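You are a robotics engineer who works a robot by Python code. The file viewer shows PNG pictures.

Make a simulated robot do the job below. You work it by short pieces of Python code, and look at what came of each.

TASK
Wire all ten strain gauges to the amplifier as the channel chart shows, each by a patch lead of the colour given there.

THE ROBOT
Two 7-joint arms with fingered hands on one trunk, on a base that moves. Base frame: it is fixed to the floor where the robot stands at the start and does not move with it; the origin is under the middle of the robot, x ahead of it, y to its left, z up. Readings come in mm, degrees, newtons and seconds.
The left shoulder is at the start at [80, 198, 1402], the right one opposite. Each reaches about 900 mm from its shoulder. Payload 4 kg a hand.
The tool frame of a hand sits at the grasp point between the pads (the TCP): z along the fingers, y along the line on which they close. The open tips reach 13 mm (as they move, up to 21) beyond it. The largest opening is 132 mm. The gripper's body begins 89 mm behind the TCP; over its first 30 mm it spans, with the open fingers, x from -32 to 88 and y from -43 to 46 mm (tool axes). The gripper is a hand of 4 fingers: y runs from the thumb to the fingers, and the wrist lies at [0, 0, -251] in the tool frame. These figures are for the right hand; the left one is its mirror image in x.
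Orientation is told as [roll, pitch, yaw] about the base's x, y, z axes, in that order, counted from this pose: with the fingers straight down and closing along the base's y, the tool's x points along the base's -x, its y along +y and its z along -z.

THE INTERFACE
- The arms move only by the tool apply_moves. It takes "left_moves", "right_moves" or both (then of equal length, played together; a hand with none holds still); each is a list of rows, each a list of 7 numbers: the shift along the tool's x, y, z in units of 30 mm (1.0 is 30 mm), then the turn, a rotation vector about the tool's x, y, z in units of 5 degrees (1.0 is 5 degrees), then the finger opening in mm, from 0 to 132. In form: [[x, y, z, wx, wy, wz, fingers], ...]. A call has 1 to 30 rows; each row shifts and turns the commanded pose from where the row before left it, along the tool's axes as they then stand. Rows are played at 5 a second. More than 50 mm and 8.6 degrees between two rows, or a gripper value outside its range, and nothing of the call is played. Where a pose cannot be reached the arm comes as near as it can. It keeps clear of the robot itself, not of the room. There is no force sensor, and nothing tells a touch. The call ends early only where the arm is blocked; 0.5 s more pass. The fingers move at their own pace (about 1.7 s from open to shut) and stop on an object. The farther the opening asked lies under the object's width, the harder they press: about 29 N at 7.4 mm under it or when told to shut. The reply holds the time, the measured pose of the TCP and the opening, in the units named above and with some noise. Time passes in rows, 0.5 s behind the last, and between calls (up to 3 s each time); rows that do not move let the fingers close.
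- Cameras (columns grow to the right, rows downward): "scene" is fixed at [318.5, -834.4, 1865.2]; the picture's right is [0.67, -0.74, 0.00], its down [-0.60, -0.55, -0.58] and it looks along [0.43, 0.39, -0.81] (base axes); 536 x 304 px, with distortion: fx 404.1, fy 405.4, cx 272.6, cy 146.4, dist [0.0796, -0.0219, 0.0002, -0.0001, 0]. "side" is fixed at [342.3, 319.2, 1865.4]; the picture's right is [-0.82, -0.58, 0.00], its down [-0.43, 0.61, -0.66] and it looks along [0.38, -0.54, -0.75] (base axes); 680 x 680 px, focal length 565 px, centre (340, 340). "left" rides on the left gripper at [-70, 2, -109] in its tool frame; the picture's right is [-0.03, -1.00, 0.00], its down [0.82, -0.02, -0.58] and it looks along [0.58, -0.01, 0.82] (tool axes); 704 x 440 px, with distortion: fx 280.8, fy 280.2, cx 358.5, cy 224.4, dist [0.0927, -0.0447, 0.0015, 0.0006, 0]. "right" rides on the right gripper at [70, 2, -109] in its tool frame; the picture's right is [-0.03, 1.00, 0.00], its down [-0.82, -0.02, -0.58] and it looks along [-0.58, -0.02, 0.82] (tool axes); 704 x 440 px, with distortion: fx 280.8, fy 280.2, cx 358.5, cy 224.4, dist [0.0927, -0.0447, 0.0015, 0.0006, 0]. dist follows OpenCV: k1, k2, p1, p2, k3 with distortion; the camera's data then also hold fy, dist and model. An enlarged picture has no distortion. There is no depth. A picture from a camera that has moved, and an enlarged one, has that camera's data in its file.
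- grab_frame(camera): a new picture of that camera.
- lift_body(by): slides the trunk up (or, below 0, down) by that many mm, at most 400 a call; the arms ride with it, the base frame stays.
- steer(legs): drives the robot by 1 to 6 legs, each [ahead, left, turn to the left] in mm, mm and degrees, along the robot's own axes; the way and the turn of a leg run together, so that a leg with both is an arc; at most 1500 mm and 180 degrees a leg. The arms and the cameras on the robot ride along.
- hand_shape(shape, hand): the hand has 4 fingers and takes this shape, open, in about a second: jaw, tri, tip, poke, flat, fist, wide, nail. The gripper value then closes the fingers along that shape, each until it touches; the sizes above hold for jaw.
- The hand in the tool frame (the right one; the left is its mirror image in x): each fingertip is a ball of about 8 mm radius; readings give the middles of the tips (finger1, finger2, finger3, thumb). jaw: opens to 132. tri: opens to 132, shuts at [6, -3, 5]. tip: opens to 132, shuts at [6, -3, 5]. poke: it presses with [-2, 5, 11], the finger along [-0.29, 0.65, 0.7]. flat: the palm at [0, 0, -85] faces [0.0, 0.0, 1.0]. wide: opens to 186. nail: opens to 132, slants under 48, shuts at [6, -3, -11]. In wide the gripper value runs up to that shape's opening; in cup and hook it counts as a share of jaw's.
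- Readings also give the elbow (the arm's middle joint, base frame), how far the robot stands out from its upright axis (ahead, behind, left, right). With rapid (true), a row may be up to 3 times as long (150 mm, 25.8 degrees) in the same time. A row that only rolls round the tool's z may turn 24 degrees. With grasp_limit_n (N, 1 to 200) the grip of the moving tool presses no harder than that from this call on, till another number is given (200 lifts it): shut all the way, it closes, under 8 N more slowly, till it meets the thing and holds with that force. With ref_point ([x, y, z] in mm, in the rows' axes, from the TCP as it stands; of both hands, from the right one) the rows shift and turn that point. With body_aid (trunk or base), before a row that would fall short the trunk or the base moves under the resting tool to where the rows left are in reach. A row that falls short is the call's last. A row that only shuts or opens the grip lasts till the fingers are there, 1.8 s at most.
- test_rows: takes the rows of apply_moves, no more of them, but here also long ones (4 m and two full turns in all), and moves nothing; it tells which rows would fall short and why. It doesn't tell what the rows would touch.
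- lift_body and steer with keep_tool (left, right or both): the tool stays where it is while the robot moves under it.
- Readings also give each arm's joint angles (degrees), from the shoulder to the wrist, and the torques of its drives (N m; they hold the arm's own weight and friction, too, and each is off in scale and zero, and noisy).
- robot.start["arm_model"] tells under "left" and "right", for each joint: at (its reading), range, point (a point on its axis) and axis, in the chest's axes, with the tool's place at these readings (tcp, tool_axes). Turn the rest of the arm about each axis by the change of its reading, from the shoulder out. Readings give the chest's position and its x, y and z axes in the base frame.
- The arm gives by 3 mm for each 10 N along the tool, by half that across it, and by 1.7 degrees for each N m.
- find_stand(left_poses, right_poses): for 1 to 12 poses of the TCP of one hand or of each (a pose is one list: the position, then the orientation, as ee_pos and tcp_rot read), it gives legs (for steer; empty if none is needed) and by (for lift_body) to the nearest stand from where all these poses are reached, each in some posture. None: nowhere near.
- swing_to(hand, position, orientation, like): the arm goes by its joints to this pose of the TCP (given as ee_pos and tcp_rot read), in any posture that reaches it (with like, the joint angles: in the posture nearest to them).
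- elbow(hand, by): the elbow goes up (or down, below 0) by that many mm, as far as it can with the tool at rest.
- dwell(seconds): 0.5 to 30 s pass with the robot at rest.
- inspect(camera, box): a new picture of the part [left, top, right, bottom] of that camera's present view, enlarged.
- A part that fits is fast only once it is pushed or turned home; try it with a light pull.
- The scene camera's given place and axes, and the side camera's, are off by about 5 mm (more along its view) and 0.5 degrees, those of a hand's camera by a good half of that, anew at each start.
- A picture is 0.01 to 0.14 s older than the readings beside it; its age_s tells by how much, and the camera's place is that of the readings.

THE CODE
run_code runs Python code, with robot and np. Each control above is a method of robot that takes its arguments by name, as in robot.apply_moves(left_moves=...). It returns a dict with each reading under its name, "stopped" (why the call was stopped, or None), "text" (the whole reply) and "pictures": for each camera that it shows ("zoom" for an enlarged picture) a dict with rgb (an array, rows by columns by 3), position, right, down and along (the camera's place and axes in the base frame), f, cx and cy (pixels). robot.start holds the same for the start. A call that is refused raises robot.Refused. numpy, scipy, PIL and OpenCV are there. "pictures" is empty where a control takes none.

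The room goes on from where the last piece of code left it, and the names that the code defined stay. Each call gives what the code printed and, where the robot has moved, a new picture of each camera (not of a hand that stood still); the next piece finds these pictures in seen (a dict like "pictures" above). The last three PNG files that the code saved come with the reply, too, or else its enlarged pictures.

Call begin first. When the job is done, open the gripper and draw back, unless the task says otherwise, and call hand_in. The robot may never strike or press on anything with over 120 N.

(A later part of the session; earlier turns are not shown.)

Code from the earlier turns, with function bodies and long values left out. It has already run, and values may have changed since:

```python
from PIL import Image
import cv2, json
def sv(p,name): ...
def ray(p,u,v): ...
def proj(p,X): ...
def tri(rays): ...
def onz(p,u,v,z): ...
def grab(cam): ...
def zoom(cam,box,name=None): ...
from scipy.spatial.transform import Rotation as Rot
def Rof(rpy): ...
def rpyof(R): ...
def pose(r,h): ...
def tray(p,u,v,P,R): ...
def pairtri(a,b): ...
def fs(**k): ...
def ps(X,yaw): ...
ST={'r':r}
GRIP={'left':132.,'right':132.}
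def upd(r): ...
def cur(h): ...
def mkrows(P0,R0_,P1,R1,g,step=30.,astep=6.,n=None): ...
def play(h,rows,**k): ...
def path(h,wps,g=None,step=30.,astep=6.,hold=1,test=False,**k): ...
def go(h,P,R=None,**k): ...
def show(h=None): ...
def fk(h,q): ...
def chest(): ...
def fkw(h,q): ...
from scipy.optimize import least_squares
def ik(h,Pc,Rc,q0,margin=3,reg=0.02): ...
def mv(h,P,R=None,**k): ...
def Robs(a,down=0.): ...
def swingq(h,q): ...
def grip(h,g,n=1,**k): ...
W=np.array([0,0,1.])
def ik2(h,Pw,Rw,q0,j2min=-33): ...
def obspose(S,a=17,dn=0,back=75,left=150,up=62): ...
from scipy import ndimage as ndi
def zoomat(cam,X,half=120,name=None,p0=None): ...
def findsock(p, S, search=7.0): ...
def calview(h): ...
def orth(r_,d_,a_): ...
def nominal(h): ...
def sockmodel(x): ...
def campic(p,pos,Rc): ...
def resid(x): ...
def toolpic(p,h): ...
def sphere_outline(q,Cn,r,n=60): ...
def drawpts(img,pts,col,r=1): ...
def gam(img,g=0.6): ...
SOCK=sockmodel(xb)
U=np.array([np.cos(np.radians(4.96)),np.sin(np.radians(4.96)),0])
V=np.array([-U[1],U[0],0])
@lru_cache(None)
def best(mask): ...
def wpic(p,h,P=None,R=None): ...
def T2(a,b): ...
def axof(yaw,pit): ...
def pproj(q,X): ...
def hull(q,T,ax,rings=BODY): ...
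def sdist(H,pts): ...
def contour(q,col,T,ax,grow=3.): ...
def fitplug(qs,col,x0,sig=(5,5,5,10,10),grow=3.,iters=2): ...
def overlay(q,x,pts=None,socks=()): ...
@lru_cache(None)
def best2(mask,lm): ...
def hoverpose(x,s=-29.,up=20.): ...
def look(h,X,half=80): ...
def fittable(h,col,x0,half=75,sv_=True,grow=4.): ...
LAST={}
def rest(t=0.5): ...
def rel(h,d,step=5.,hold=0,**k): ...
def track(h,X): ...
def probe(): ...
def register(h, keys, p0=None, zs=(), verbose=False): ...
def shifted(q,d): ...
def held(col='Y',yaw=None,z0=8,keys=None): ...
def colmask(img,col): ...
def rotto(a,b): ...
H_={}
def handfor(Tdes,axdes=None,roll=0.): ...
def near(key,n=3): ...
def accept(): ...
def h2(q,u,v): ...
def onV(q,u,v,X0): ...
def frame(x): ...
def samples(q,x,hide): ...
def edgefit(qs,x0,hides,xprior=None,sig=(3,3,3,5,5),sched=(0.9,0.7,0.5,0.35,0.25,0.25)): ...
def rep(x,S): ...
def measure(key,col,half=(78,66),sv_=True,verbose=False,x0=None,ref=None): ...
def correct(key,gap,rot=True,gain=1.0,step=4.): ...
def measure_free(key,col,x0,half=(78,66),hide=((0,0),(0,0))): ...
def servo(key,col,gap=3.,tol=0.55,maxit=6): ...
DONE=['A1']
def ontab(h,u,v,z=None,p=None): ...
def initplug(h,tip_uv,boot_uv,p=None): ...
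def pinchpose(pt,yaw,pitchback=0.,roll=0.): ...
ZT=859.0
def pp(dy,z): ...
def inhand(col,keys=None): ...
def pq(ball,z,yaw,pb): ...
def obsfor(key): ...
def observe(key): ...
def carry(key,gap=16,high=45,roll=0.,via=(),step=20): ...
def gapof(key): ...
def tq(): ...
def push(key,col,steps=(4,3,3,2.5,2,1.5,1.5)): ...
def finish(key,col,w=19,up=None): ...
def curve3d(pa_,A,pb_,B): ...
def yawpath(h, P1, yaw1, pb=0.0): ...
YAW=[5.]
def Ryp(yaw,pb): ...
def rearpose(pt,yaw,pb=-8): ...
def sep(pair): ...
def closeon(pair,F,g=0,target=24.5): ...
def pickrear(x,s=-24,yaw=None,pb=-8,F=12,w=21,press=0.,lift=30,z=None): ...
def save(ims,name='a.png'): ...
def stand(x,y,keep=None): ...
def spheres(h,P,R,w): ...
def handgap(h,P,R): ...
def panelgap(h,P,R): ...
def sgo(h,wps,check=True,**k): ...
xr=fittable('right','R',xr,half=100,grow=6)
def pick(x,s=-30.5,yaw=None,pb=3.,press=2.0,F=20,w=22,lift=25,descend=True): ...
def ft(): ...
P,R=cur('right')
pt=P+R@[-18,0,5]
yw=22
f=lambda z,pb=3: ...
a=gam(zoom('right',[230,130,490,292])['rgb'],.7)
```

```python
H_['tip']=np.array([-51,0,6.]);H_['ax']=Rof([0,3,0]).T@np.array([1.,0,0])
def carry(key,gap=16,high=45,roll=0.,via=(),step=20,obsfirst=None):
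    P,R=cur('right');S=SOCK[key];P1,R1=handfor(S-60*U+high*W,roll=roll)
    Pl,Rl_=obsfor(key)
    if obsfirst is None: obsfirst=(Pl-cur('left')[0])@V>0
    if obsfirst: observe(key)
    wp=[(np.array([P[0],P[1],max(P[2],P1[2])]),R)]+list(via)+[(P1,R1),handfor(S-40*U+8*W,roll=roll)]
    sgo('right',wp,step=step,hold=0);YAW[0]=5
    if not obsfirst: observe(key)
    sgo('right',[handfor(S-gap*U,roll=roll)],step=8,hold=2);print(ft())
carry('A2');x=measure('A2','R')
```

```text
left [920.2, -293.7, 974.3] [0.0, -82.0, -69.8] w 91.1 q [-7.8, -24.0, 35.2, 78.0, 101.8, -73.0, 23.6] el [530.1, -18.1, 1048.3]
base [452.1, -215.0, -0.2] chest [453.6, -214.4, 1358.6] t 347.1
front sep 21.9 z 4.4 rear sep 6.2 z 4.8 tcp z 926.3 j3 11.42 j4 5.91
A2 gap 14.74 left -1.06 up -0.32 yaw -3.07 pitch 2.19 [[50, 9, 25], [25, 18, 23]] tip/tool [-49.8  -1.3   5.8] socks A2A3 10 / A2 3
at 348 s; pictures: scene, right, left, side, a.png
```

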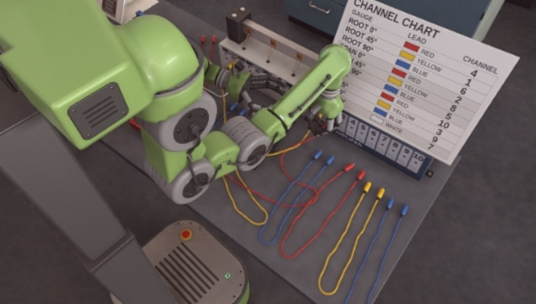

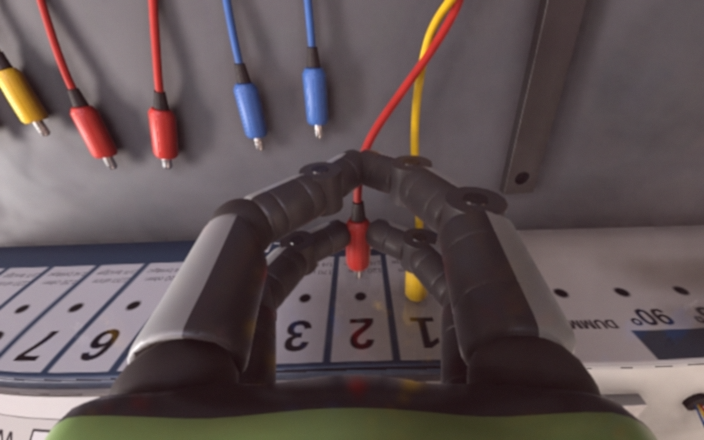

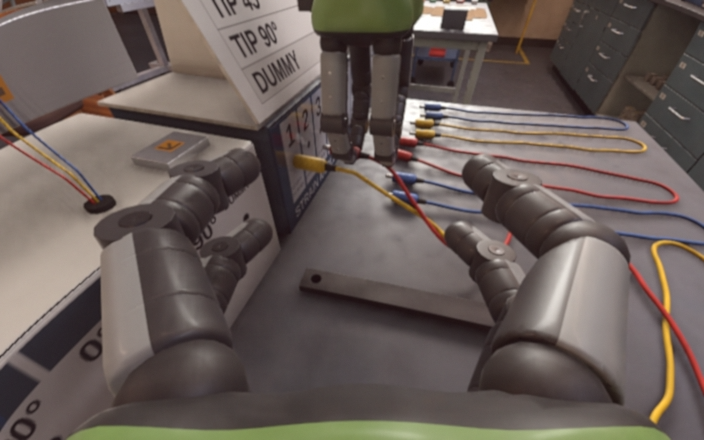

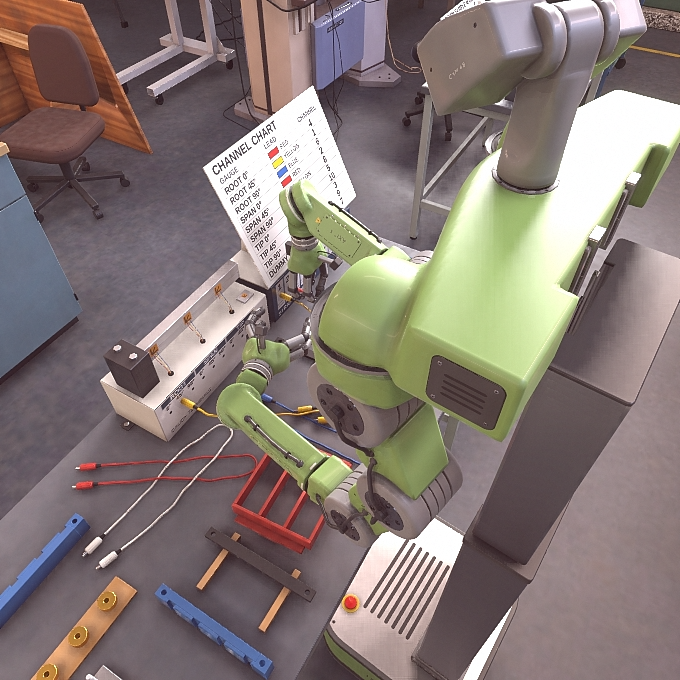

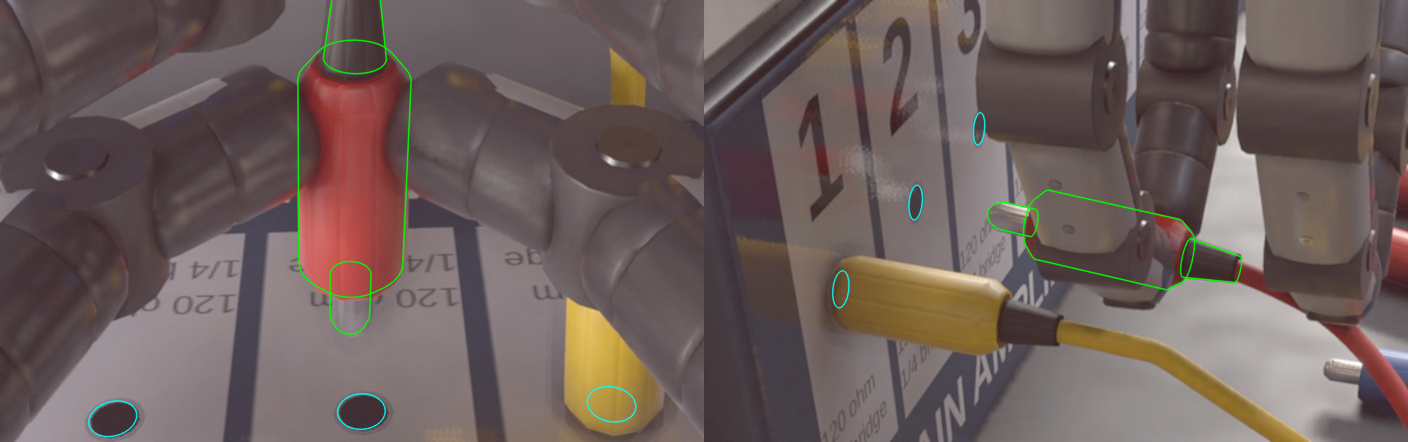

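```python
def insert(key,col,w=16):
    accept()
    if not servo(key,col): print('servo failed');return False
    if not push(key,col): return False
    return finish(key,col,w=w)
print(insert('A2','R'))
```

```text
A2 gap 7.50 left 0.19 up -1.59 yaw 0.10 pitch 0.02 [[67, 11, 34], [23, 18, 19]] tip/tool [-50.2  -1.3   5.8] socks A2 7 / A2 2
A2 gap 2.10 left -0.04 up 0.58 yaw 0.18 pitch 0.23 [[66, 12, 32], [26, 17, 21]] tip/tool [-50.2  -1.3   5.7] socks  6 / A2 2
A2 gap 2.50 left -0.12 up 0.55 yaw 0.17 pitch 0.17 [[63, 14, 34], [24, 14, 19]] tip/tool [-50.1  -1.2   5.7] socks A2 7 / A2 2
A2 gap 3.45 left -0.50 up 0.15 yaw 0.17 pitch 0.18 [[63, 14, 32], [23, 22, 19]] tip/tool [-50.2  -1.3   5.8] socks A2 7 / A2 2
A2 gap -2.24 left -0.17 up -0.22 yaw 0.11 pitch 2.13 [[67, 3, 34], [18, 8, 25]] tip/tool [-50.4  -1.3   5.3] socks  5 / A4 2
    cmd 4.0 j2 19.4 j6 -0.40 j1 0.5 sep 21.9
A2 gap -4.69 left -0.28 up 0.16 yaw 0.34 pitch 3.49 [[69, 0, 34], [18, 2, 22]] tip/tool [-50.   -1.2   4.8] socks  5 /  1
    cmd 7.0 j2 22.1 j6 -0.83 j1 0.3 sep 21.9
A2 gap -6.06 left -0.12 up -0.55 yaw 0.20 pitch 3.71 [[65, 0, 35], [16, 0, 25]] tip/tool [-49.8  -1.2   4.7] socks  6 /  1
    cmd 10.0 j2 23.3 j6 -1.01 j1 -0.4 sep 21.9
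A2 gap -6.35 left -0.06 up -0.21 yaw 0.56 pitch 4.46 [[66, 0, 33], [13, 0, 31]] tip/tool [-48.6  -1.    4.9] socks  6 /  1
    cmd 12.5 j2 24.7 j6 -1.40 j1 -0.7 sep 21.9
A2 gap -6.62 left -0.01 up -0.37 yaw 0.76 pitch 8.37 [[45, 0, 35], [19, 0, 18]] tip/tool [-45.2  -0.3   8.7] socks  6 /  1
    cmd 14.5 j2 19.4 j6 -0.81 j1 -0.6 sep 17.3
  abort
False
at 356 s; pictures: scene, right, side, a.png
```

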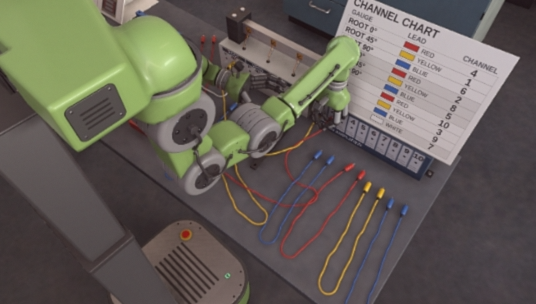

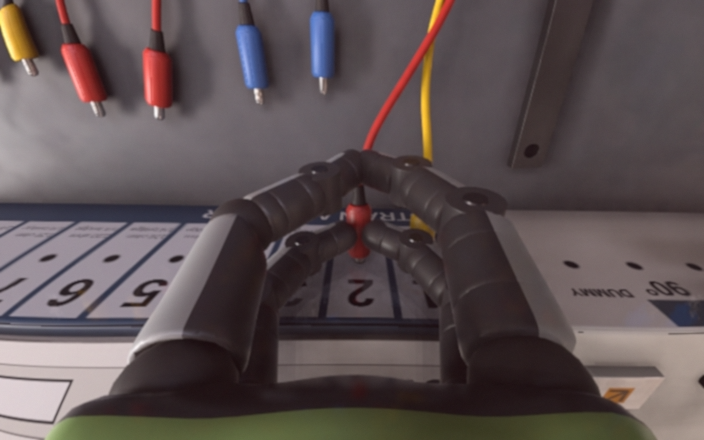

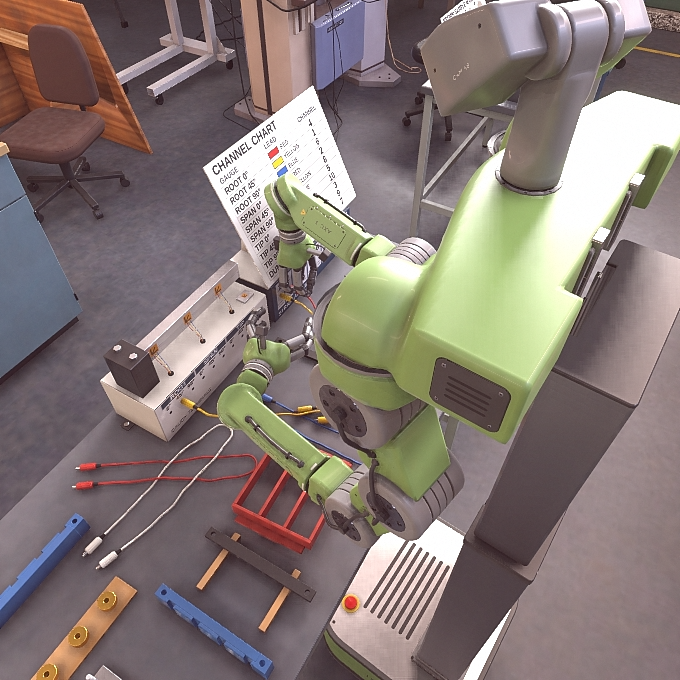

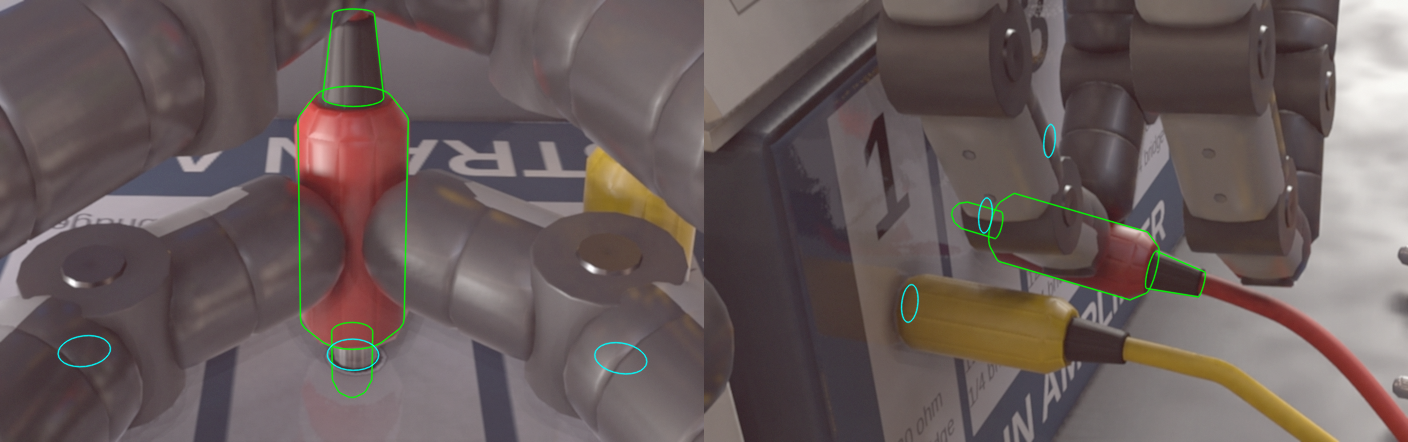

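```python
rel('right',-2*U,step=2,hold=0)
grip('right',16,2,grasp_limit_n=200)
x=measure_free('A2','R',LAST['x'],hide=((0,0),(-33,-10)));print(ft())
```

```text
no sockets left
A2 gap -5.89 left 0.16 up -0.13 yaw 0.11 pitch 3.31 | gap -5.81 left -0.03 up 0.09 yaw -0.53 pitch 4.07 [[96, 0, 35], [9, 0, 15]]
front sep 32.1 z 4.8 rear sep 32.2 z 5.3 tcp z 928.8 j3 10.86 j4 5.31
at 358 s; pictures: scene, right, side, a.png
```

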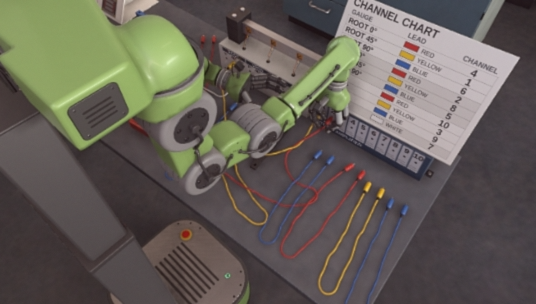

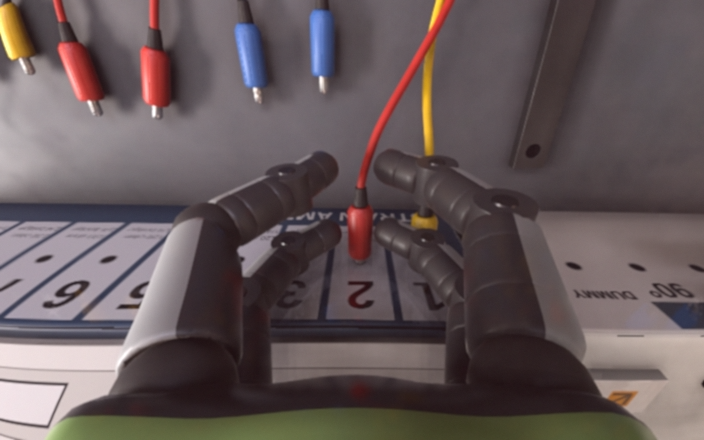

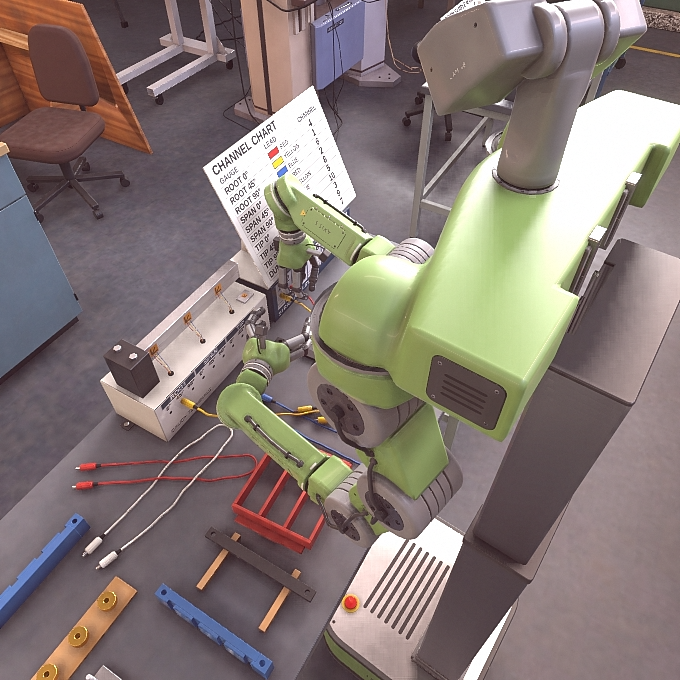

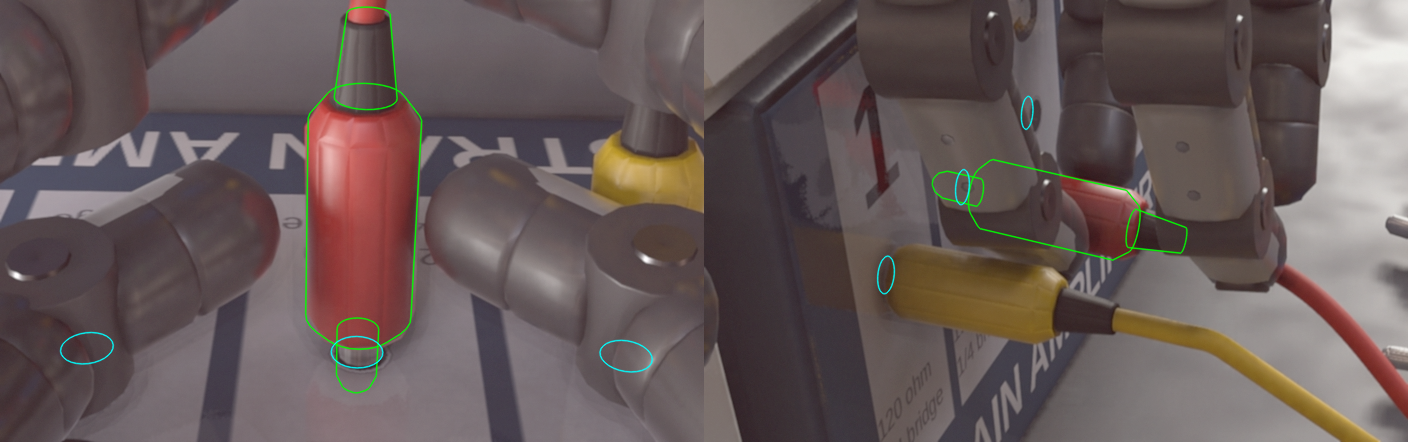

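```python
def regrip(key,col,s=-34.5,off=1.0,F=20,w=16):
    # plug is part way in, fingers open; LAST['x'] is its pose, LAST['dr'] the reading offset
    x=LAST['x'];S=SOCK[key];g=-(x[:3]-S)@U;pit=np.clip(x[4],-8,8);yw=np.clip(x[3],4.96-6,4.96+6)
    ax=axof(yw,pit);pt=S-g*U+s*ax+off*W-LAST['dr']
    P1,R1=pinchpose(pt,4.96,0);sgo('right',[(P1,R1)],step=3,astep=2,hold=2,check=False)
    x=measure_free(key,col,x,hide=((0,0),(-37,-13)));P,R=cur('right');q=R.T@(x[:3]+s*axof(*x[3:])-P-LAST['dr']);print('  pinch in tool',q)
    e=q-np.array([-18,0,5+off])
    if abs(e[2])>1.0 or abs(e[1])>1.2 or abs(e[0])>2:
        rel('right',R@np.clip(e,-3,3),step=3,hold=2);x=measure_free(key,col,x,hide=((0,0),(-37,-13)));P,R=cur('right');print('  pinch in tool',R.T@(x[:3]+s*axof(*x[3:])-P-LAST['dr']))
    grip('right',0,2,grasp_limit_n=10);grip('right',0,2,grasp_limit_n=F);rest(0.6);print('  ',ft())
    P,R=cur('right');H_['tip']=R.T@(x[:3]-P-LAST['dr']);H_['ax']=R.T@axof(*x[3:])
    measure(key,col);accept()
def pushhome(key,col,steps=(3,2.5,2,1.5,1.5,1.5)):
    x=LAST['x'];g0=gapof(key);tot=-g0;p0=x[4]
    lev=np.clip(35*np.sin(np.radians(x[4])),-2.5,2.5)*W+np.clip(35*np.sin(np.radians(x[3]-4.96)),-2.5,2.5)*V
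    for i,d in enumerate(steps):
        rel('right',d*U+(lev if i==0 else 0),step=2,hold=1);tot+=d
        x=measure(key,col);LAST['over']=tot+gapof(key)
        print(f"    cmd {tot:.1f} j2 {tq()[1]:.1f} j6 {tq()[5]:.2f} j1 {tq()[0]:.1f} sep {sep('front'):.1f}")
        if gapof(key)<-9.7: return True
        if abs(x[4])>8 or LAST['over']>9.5 or sep('front')<19: print('  abort');return False
    return False
regrip('A2','R')
if pushhome('A2','R'): print(finish('A2','R',w=16))
```

```text
A2 gap -6.29 left -0.24 up 0.25 yaw -0.23 pitch 5.14 | gap -6.38 left -0.50 up -0.23 yaw -0.96 pitch 4.35 [[109, 0, 32], [21, 0, 21]]
  pinch in tool [-19.64  -0.01   6.82]
   front sep 23.5 z 5.1 rear sep 11.6 z 6.1 tcp z 921.5 j3 11.02 j4 5.49
A2 gap -6.16 left -0.46 up -0.00 yaw -0.28 pitch 3.81 [[67, 0, 31], [19, 0, 23]] tip/tool [-53.5  -1.5   3.4] socks  4 /  1
A2 gap -6.12 left -0.30 up 0.00 yaw 0.01 pitch 2.07 [[66, 0, 32], [26, 0, 23]] tip/tool [-52.9  -1.5   3.9] socks  4 /  1
    cmd 9.2 j2 21.6 j6 -1.04 j1 -0.0 sep 22.4
A2 gap -8.26 left -0.29 up 0.33 yaw 1.33 pitch 2.02 [[66, 0, 32], [25, 0, 22]] tip/tool [-52.5  -0.9   3.4] socks  4 / A4 2
    cmd 11.7 j2 22.0 j6 -1.48 j1 0.1 sep 22.4
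A2 gap -10.14 left -0.16 up -0.00 yaw 1.12 pitch 1.76 [[66, 0, 32], [25, 0, 28]] tip/tool [-52.9  -1.    3.9] socks  4 /  1
    cmd 13.7 j2 22.9 j6 -1.44 j1 -0.0 sep 22.4
no sockets left
A2 gap -9.01 left 0.07 up 2.37 yaw 1.27 pitch 4.60 [[65, 0, 30], [12, 0, 19]] tip/tool [-52.5  -1.1   2.8] socks  4 /  0
   pull j6 0.56
A2 gap -10.81 left 0.12 up -0.32 yaw -0.16 pitch 1.22 | gap -10.90 left -0.06 up -0.87 yaw -0.60 pitch 0.56 [[100, 0, 31], [94, 0, 27]]
True
at 371 s; pictures: scene, right, side, a.png
```

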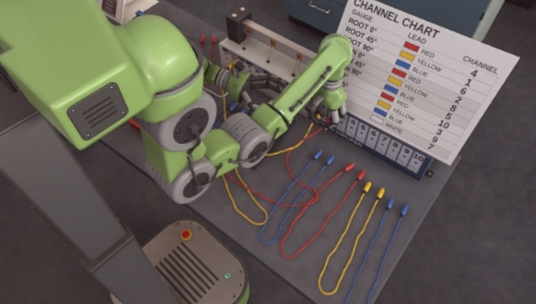

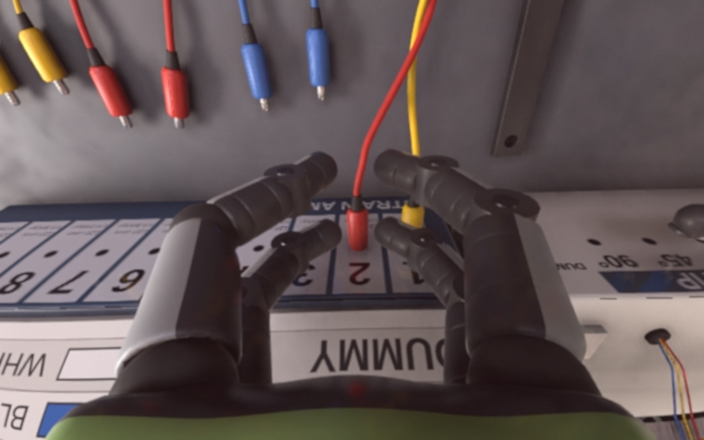

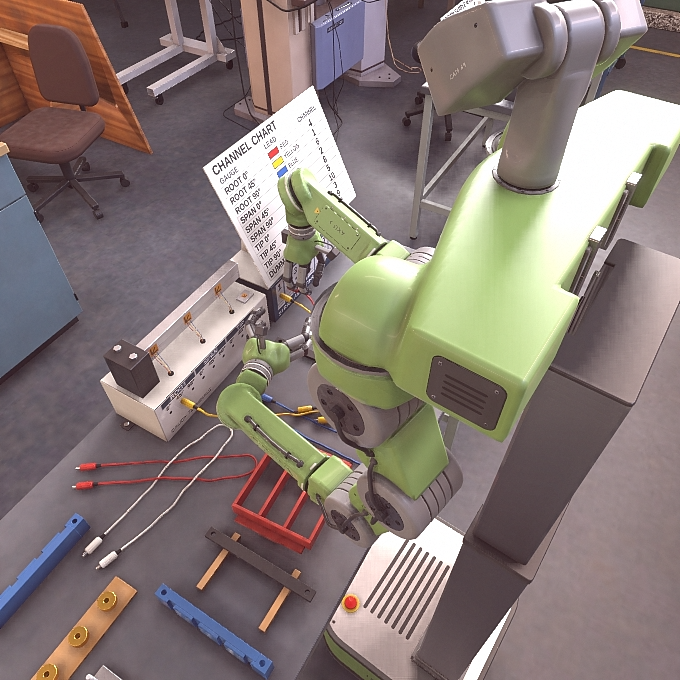

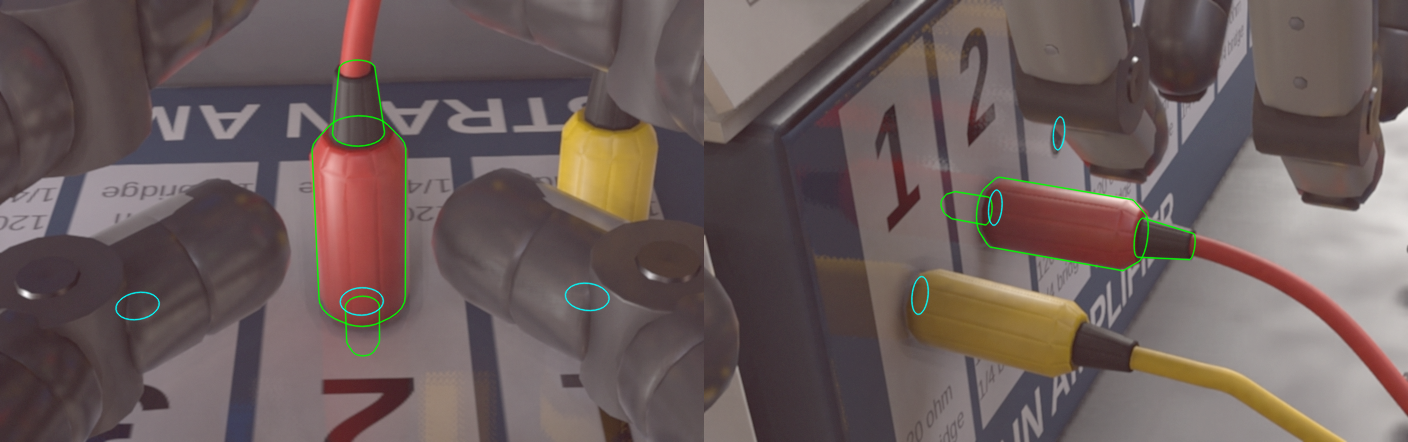

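```python
LAB={};KP=4.
def ortho(p,X0,hv,hw,k=KP):
    vs=np.arange(-hv*k,hv*k+1)/k;ws=np.arange(-hw*k,hw*k+1)/k
    cn=np.array([[vs[0],ws[0]],[vs[-1],ws[0]],[vs[-1],ws[-1]],[vs[0],ws[-1]]])
    if p.get('dist') is None:
        uv=pproj(p,X0+cn[:,:1]*V+cn[:,1:]*W).astype(np.float32)
        M=cv2.getPerspectiveTransform(np.array([[0,0],[len(vs)-1,0],[len(vs)-1,len(ws)-1],[0,len(ws)-1]],np.float32),uv)
        Hh,Ww=p['rgb'].shape[:2];inside=(uv[:,0].min()>-8)&(uv[:,1].min()>-8)&(uv[:,0].max()<Ww+8)&(uv[:,1].max()<Hh+8)
        return cv2.warpPerspective(p['rgb'].mean(2).astype(np.float32),M,(len(vs),len(ws)),flags=cv2.INTER_LINEAR|cv2.WARP_INVERSE_MAP,borderMode=cv2.BORDER_REPLICATE),inside
    vv,ww=np.meshgrid(np.linspace(vs[0],vs[-1],9),np.linspace(ws[0],ws[-1],9));uv=proj(p,X0+vv.reshape(-1,1)*V+ww.reshape(-1,1)*W).reshape(9,9,2)
    gi,gj=np.meshgrid(np.linspace(0,8,len(vs)),np.linspace(0,8,len(ws)))
    mx=ndi.map_coordinates(uv[...,0],[gj,gi],order=1).astype(np.float32);my=ndi.map_coordinates(uv[...,1],[gj,gi],order=1).astype(np.float32)
    Hh,Ww=p['rgb'].shape[:2];inside=(mx.min()>-3)&(my.min()>-3)&(mx.max()<Ww+3)&(my.max()<Hh+3)
    return cv2.remap(p['rgb'].mean(2).astype(np.float32),mx,my,cv2.INTER_LINEAR,borderMode=cv2.BORDER_REPLICATE),inside
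def labc(k): return SOCK[k]+W*(22. if k[0]=='A' else 17.)
LH={'A':(13,13),'G':(13,9)}
def survey(keys):
    P,R=cur('right');X=np.mean([labc(k) for k in keys],0)-8*W
    p0,z_=look('right',X,125);d,obs=register('right',list(SOCK),p0,[z_],True);z_=shifted(z_,d)
    for k in keys:
        t,ins=ortho(z_,labc(k),*LH[k[0]]);LAB[k]=t
P,R=cur('left');sgo('left',[(P-12*U+15*W,R),obsfor('G2')])
for keys in (['A1','A2','A3','A4'],['A5','A6','A7'],['A8','A9','A10'],['G8','G9','G10'],['G5','G6','G7'],['G1','G2','G3','G4']):
    X=np.mean([SOCK[k] for k in keys],0)-100*U+55*W
    mv('right',X,Rof([0,-8,5]),g=132,hold=2);survey(keys)
Image.fromarray(np.vstack([np.hstack([LAB[f'{c_}{i}'][::-1,::-1] for i in range(1,11)]) for c_ in 'AG']).astype(np.uint8)).save('a.png')
```

```text
right reg [-0.47 -0.37 -0.08] [('A3', 'f'), ('A4', 'f'), ('A5', 'f'), ('G7', 'f'), ('A10', 'f'), ('A3', 'z'), ('A4', 'z'), ('A5', 'z')] 5.2
right reg [ 1.4  -0.46  0.63] [('A3', 'f'), ('A4', 'f'), ('A5', 'f'), ('A6', 'f'), ('A7', 'f'), ('A8', 'f'), ('A9', 'f'), ('G10', 'f'), ('A4', 'z'), ('A5', 'z'), ('A6', 'z'), ('A7', 'z'), ('A8', 'z'), ('A9', 'z')] 2.3
right reg [-0.82 -0.65  1.79] [('A3', 'f'), ('A6', 'f'), ('A7', 'f'), ('A8', 'f'), ('A9', 'f'), ('A10', 'f'), ('A7', 'z'), ('A8', 'z'), ('A9', 'z'), ('A10', 'z')] 1.9
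right reg [-0.21 -0.94  0.93] [('G1', 'f'), ('A4', 'f'), ('A5', 'f'), ('A6', 'f'), ('G6', 'f'), ('G7', 'f'), ('G8', 'f'), ('G9', 'f'), ('G10', 'f'), ('G7', 'z'), ('G8', 'z'), ('G9', 'z'), ('G10', 'z')] 2.4
right reg [ 0.68  1.2  -0.01] [('A3', 'f'), ('G3', 'f'), ('G4', 'f'), ('G5', 'f'), ('G6', 'f'), ('G7', 'f'), ('G8', 'f'), ('G9', 'f'), ('G3', 'z'), ('G4', 'z'), ('G5', 'z'), ('G6', 'z'), ('G7', 'z'), ('G8', 'z'), ('G9', 'z')] 3.0
right reg [-0.33 -1.29 -0.22] [('G1', 'f'), ('G3', 'f'), ('G4', 'f'), ('G5', 'f'), ('G9', 'f'), ('G10', 'f'), ('G1', 'z'), ('G3', 'z'), ('G4', 'z'), ('G5', 'z')] 1.3
at 387 s; pictures: scene, right, left, side, a.png
```

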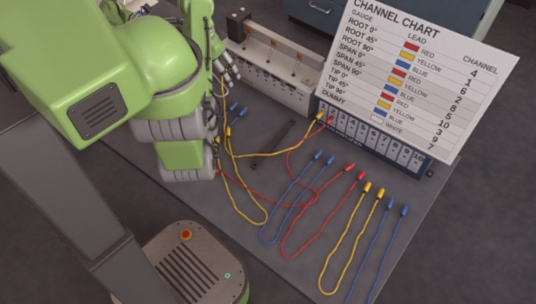

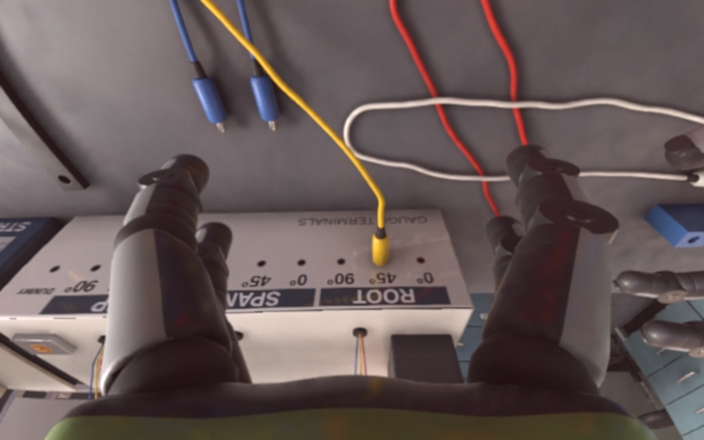

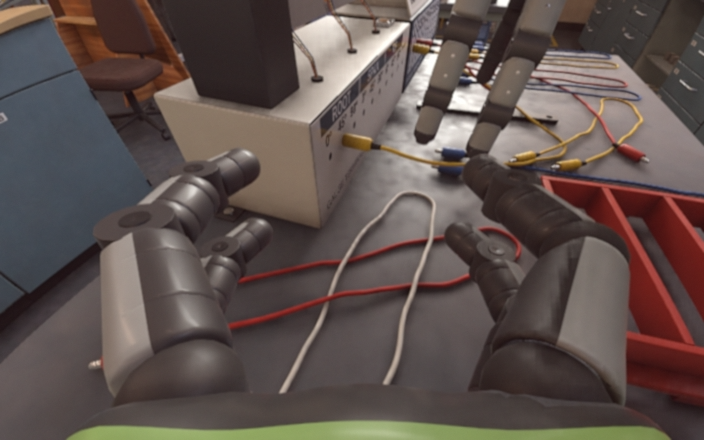

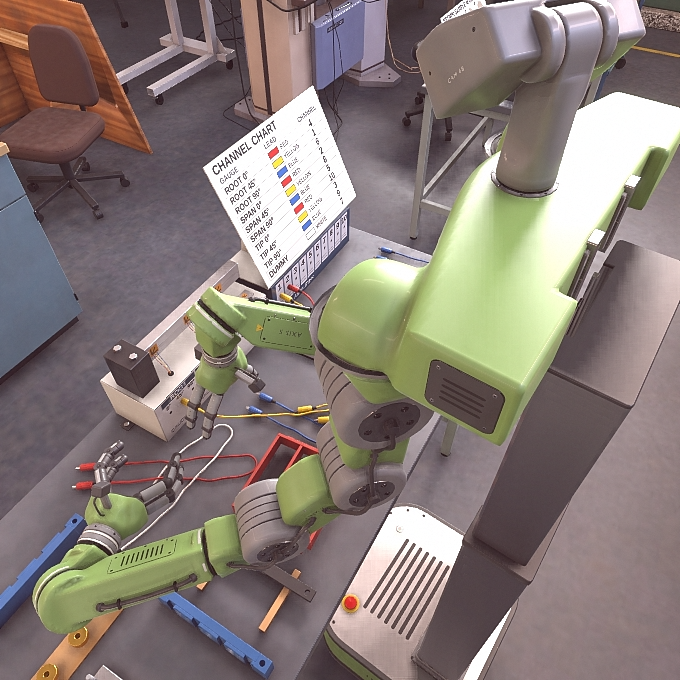

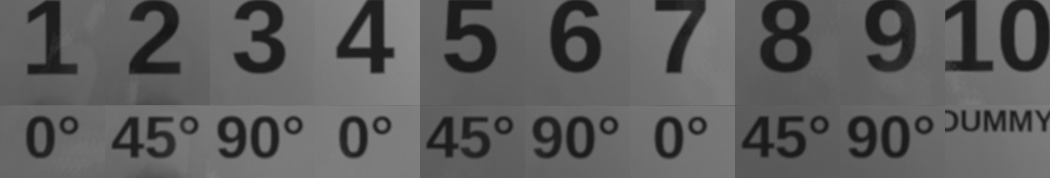

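```python
def findlab(p,k,search=5.):
    X0=labc(k)
    if (X0-p['position'])@p['along']<30: return None
    hv,hw=LH[k[0]];g,ins=ortho(p,X0,hv+search,hw+search)
    u,v=proj(p,X0)[0];Hh,Ww=p['rgb'].shape[:2];e=np.abs(proj(p,X0+hv*V+hw*W)[0]-[u,v])
    if not(e[0]*.8<u<Ww-e[0]*.8 and e[1]*.8<v<Hh-e[1]*.8): return None
    hp=lambda a:cv2.GaussianBlur(a,(0,0),1.5)-cv2.GaussianBlur(a,(0,0),12)
    res=cv2.matchTemplate(hp(g),hp(LAB[k]),cv2.TM_CCOEFF_NORMED);j,i=np.unravel_index(res.argmax(),res.shape)
    if res[j,i]<0.8 or j in(0,res.shape[0]-1) or i in (0,res.shape[1]-1): return None
    di=.5*(res[j,i-1]-res[j,i+1])/(res[j,i-1]-2*res[j,i]+res[j,i+1]);dj=.5*(res[j-1,i]-res[j+1,i])/(res[j-1,i]-2*res[j,i]+res[j+1,i])
    return proj(p,X0+((i+di)/KP-search)*V+((j+dj)/KP-search)*W)[0]
REGP={'left':np.array([-0.5,2.5,1.5]),'right':np.zeros(3)}
def register(h,keys,p0=None,zs=(),verbose=False):
    obs=[]
    for q,sg in [(p0,0.3)]+[(z_,0.6) for z_ in zs]:
        for k in keys:
            if k not in DONE:
                uv=findsock(q,SOCK[k],search=6.)
                if uv is not None: obs.append((q,k,uv,sg,SOCK[k]))
            uv=findlab(q,k)
            if uv is not None: obs.append((q,k.lower(),uv,sg*(2. if sg>.5 else 1.2),labc(k)))
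    def f(d):
        return np.concatenate([(proj(q,X-d)[0]-uv)/sg for q,k,uv,sg,X in obs]+[(d-REGP[h])/1.5])
    if not obs: print('no landmarks',h);return REGP[h].copy(),[]
    s=least_squares(f,REGP[h],loss='soft_l1')
    if verbose: print(h,'reg',s.x,[k+('z' if sg>.5 else '') for q,k,uv,sg,X in obs],np.abs(s.fun[:-3]).max().round(1))
    return s.x,[o[:4] for o in obs]
for h in('left','right'):
    p0,z_=look(h,SOCK['G3'],80);register(h,near('G3',5),p0,[z_],True)
mv('right',[880,-300,990],Rof([0,0,5]),g=60);YAW[0]=5
stand(280,-215);show()
pr=wpic(grab('right'),'right')
```

```text
left reg [-0.56  1.57  1.51] ['G1', 'G1z', 'g1z', 'g2z', 'G3z', 'g3z', 'G4z', 'g4z', 'G5z', 'g5z', 'G6z', 'G7z'] 4.1
right reg [-0.8  -1.26  0.18] ['G1', 'g1', 'g2', 'G3', 'g3', 'G4', 'g4', 'G5', 'g5', 'g2z', 'G3z', 'g3z', 'G4z', 'g4z'] 2.5
base [278.9, -216.6, -0.4]
left [740.6, 103.1, 974.9] [2.2, -80.1, -68.5] w 91.1 q [51.6, 5.9, 28.9, 50.4, 144.3, -156.8, 56.9] el [451.2, 95.5, 1078.2]
right [708.8, -299.8, 990.4] [0.2, -0.1, 4.7] w 60.1 q [-18.0, -29.1, 81.8, 62.5, 114.8, 154.1, 37.7] el [433.3, -387.5, 1144.7]
base [278.9, -216.6, -0.4] chest [282.1, -212.1, 1364.0] t 390.9
at 391 s; pictures: scene, right, left, side, 824_zoom.png, 826_zoom.png
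```

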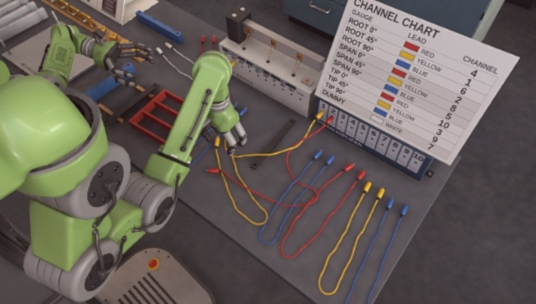

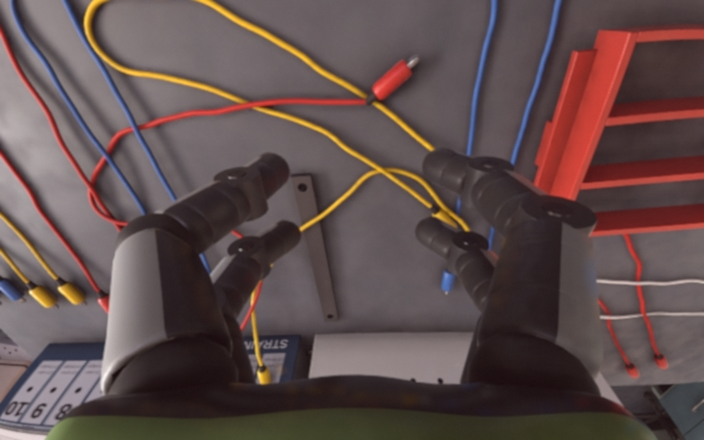

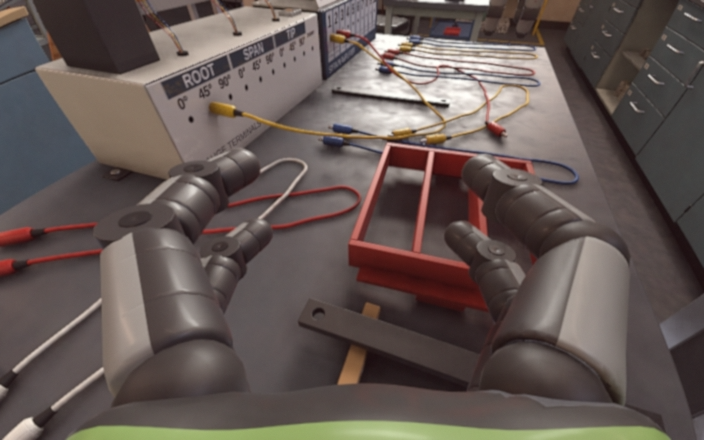

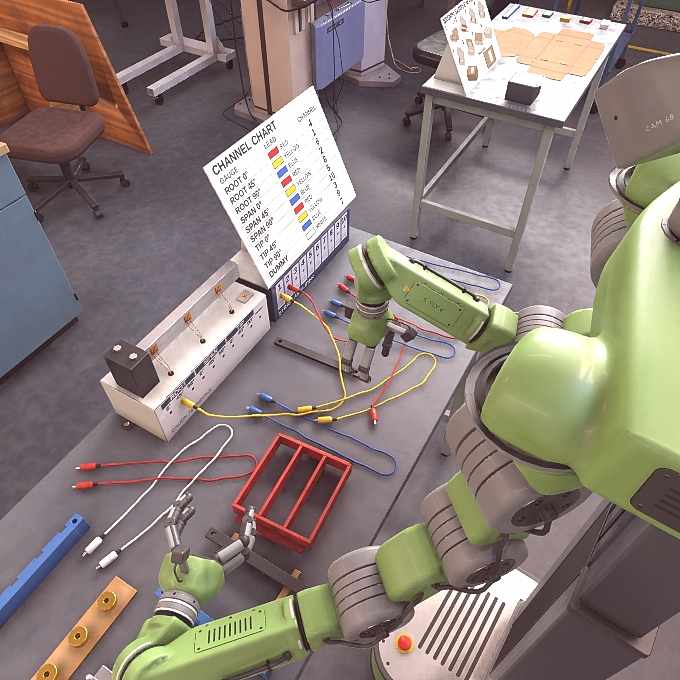

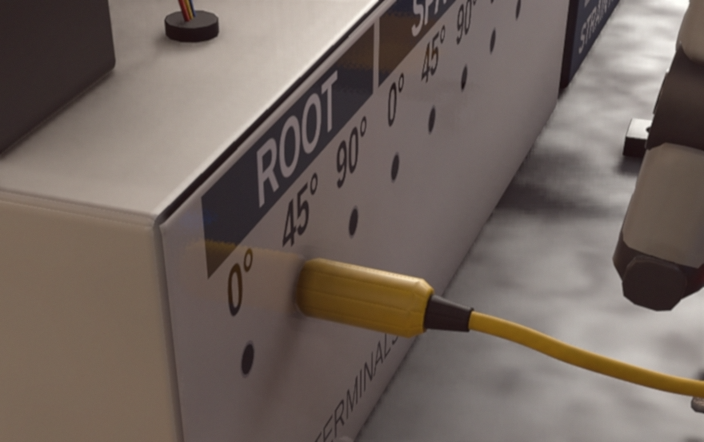

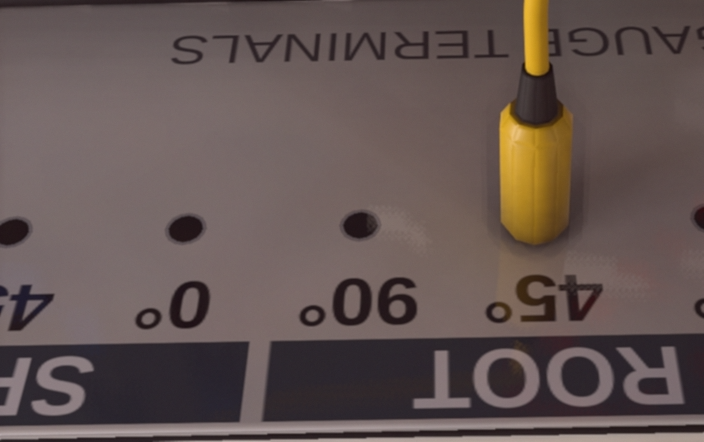

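```python
xra=initplug('right',(417,56),(366,103),pr);print(xra)
def hover(x,col,yaw=None,up=35,w=26,half=100,grow=6):
    yaw=x[3] if yaw is None else yaw
    if yaw<YAW[0]-180: yaw+=360
    pt=np.array([x[0],x[1],ZT+up])-30*axof(x[3],0);P1,R1=pinchpose(pt,yaw,3);P,R=cur('right')
    hi=max(P[2],P1[2]);wp=yawpath('right',[P1[0],P1[1],hi],yaw,3)+[(P1,R1)]
    sgo('right',wp,g=w,astep=8,step=25,hold=3);return fittable('right',col,x,half=half,grow=grow)
xra=hover(xra,'R',yaw=xra[3]-10)
```

```text
[ 655.82 -257.6   855.2   133.48    0.  ]
table fit [ 657.92 -257.32  855.2   132.1    -0.  ] [66.]
at 396 s; pictures: scene, right, side, a.png
```

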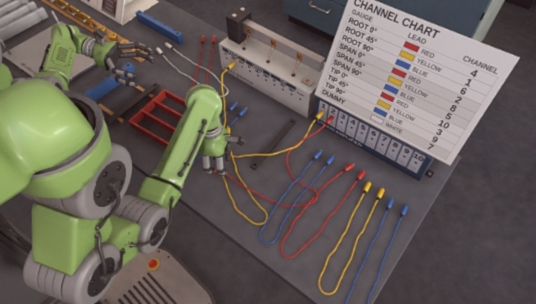

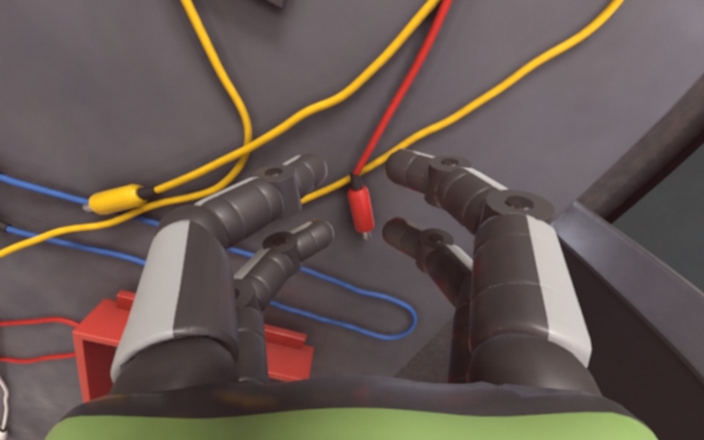

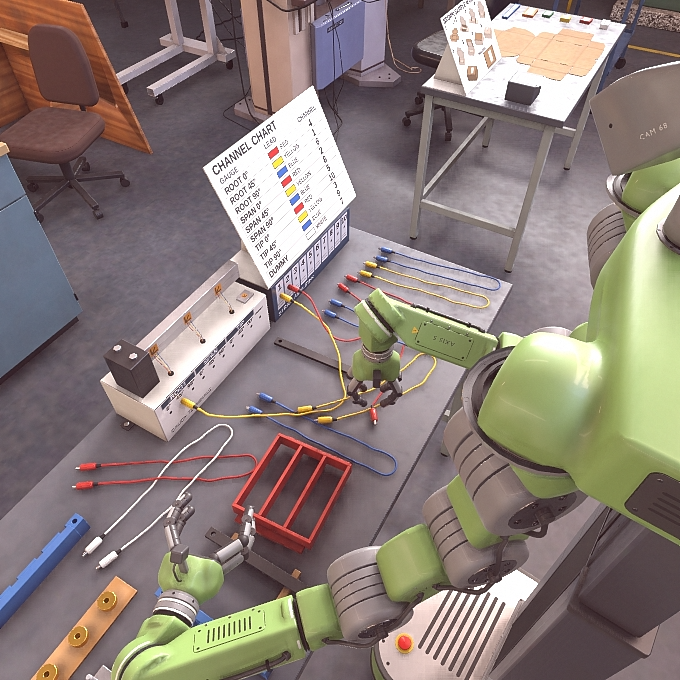

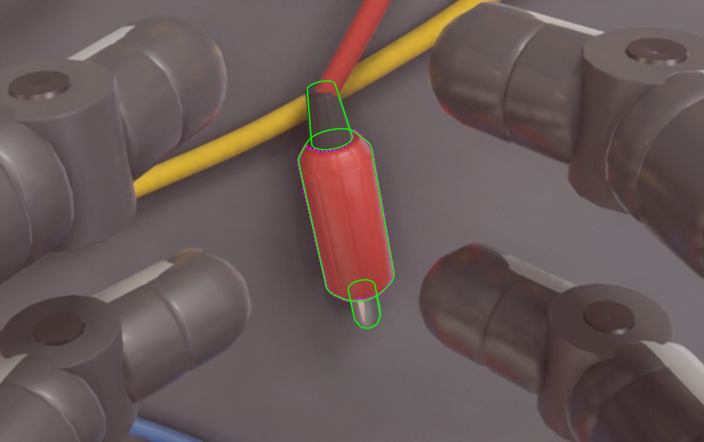

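```python
def pick(x,s=-31.,yaw=None,pb=3.,press=3.0,Fs=(6,10,14,18),w=22,lift=25,descend=True):
    ax=axof(x[3],0);pt=np.array([x[0],x[1],0])+s*ax;yaw=x[3] if yaw is None else yaw
    if yaw<YAW[0]-180: yaw+=360
    f=lambda z:pinchpose([pt[0],pt[1],z],yaw,pb)
    if descend:
        if abs(GRIP['right']-w)>0.1: grip('right',w,2,grasp_limit_n=200)
        sgo('right',[f(ZT+14)],step=8,hold=2)
    sgo('right',[f(ZT+1)],step=4,hold=1)
    a=gam(zoom('right',[230,130,490,292])['rgb'],.7);print('down',ft())
    if w>18: grip('right',16,2)
    P,R=cur('right');rel('right',[0,0,f(ZT-press)[0][2]-min(P[2],f(ZT+1.5)[0][2])],step=2,hold=1);print('pressed',ft())
    for F in Fs:
        grip('right',0,2,grasp_limit_n=F);rest(0.8)
    print('shut',ft())
    rel('right',[0,0,lift],step=5,hold=2);print('up',ft())
    H_['tip']=np.array([-18+s,0,8.-(-s)*np.sin(np.radians(pb))]);H_['ax']=Rof([0,pb,0]).T@np.array([1.,0,0]);YAW[0]=yaw
    save([a,gam(zoom('right',[230,130,490,292])['rgb'],.7)])
    return 19<sep('front')<27
print(pick(xra,s=-31,pb=4,w=27))
```

```text
down front sep 42.0 z 5.2 rear sep 43.9 z 4.8 tcp z 867.9 j3 10.0 j4 5.09
pressed front sep 32.0 z 5.2 rear sep 31.0 z 5.0 tcp z 866.1 j3 8.16 j4 3.68
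shut front sep 22.1 z 4.3 rear sep 9.1 z 4.7 tcp z 866.0 j3 9.17 j4 4.21
up front sep 22.1 z 4.3 rear sep 8.6 z 4.2 tcp z 887.8 j3 10.18 j4 5.16
True
at 409 s; pictures: scene, right, side, a.png
```

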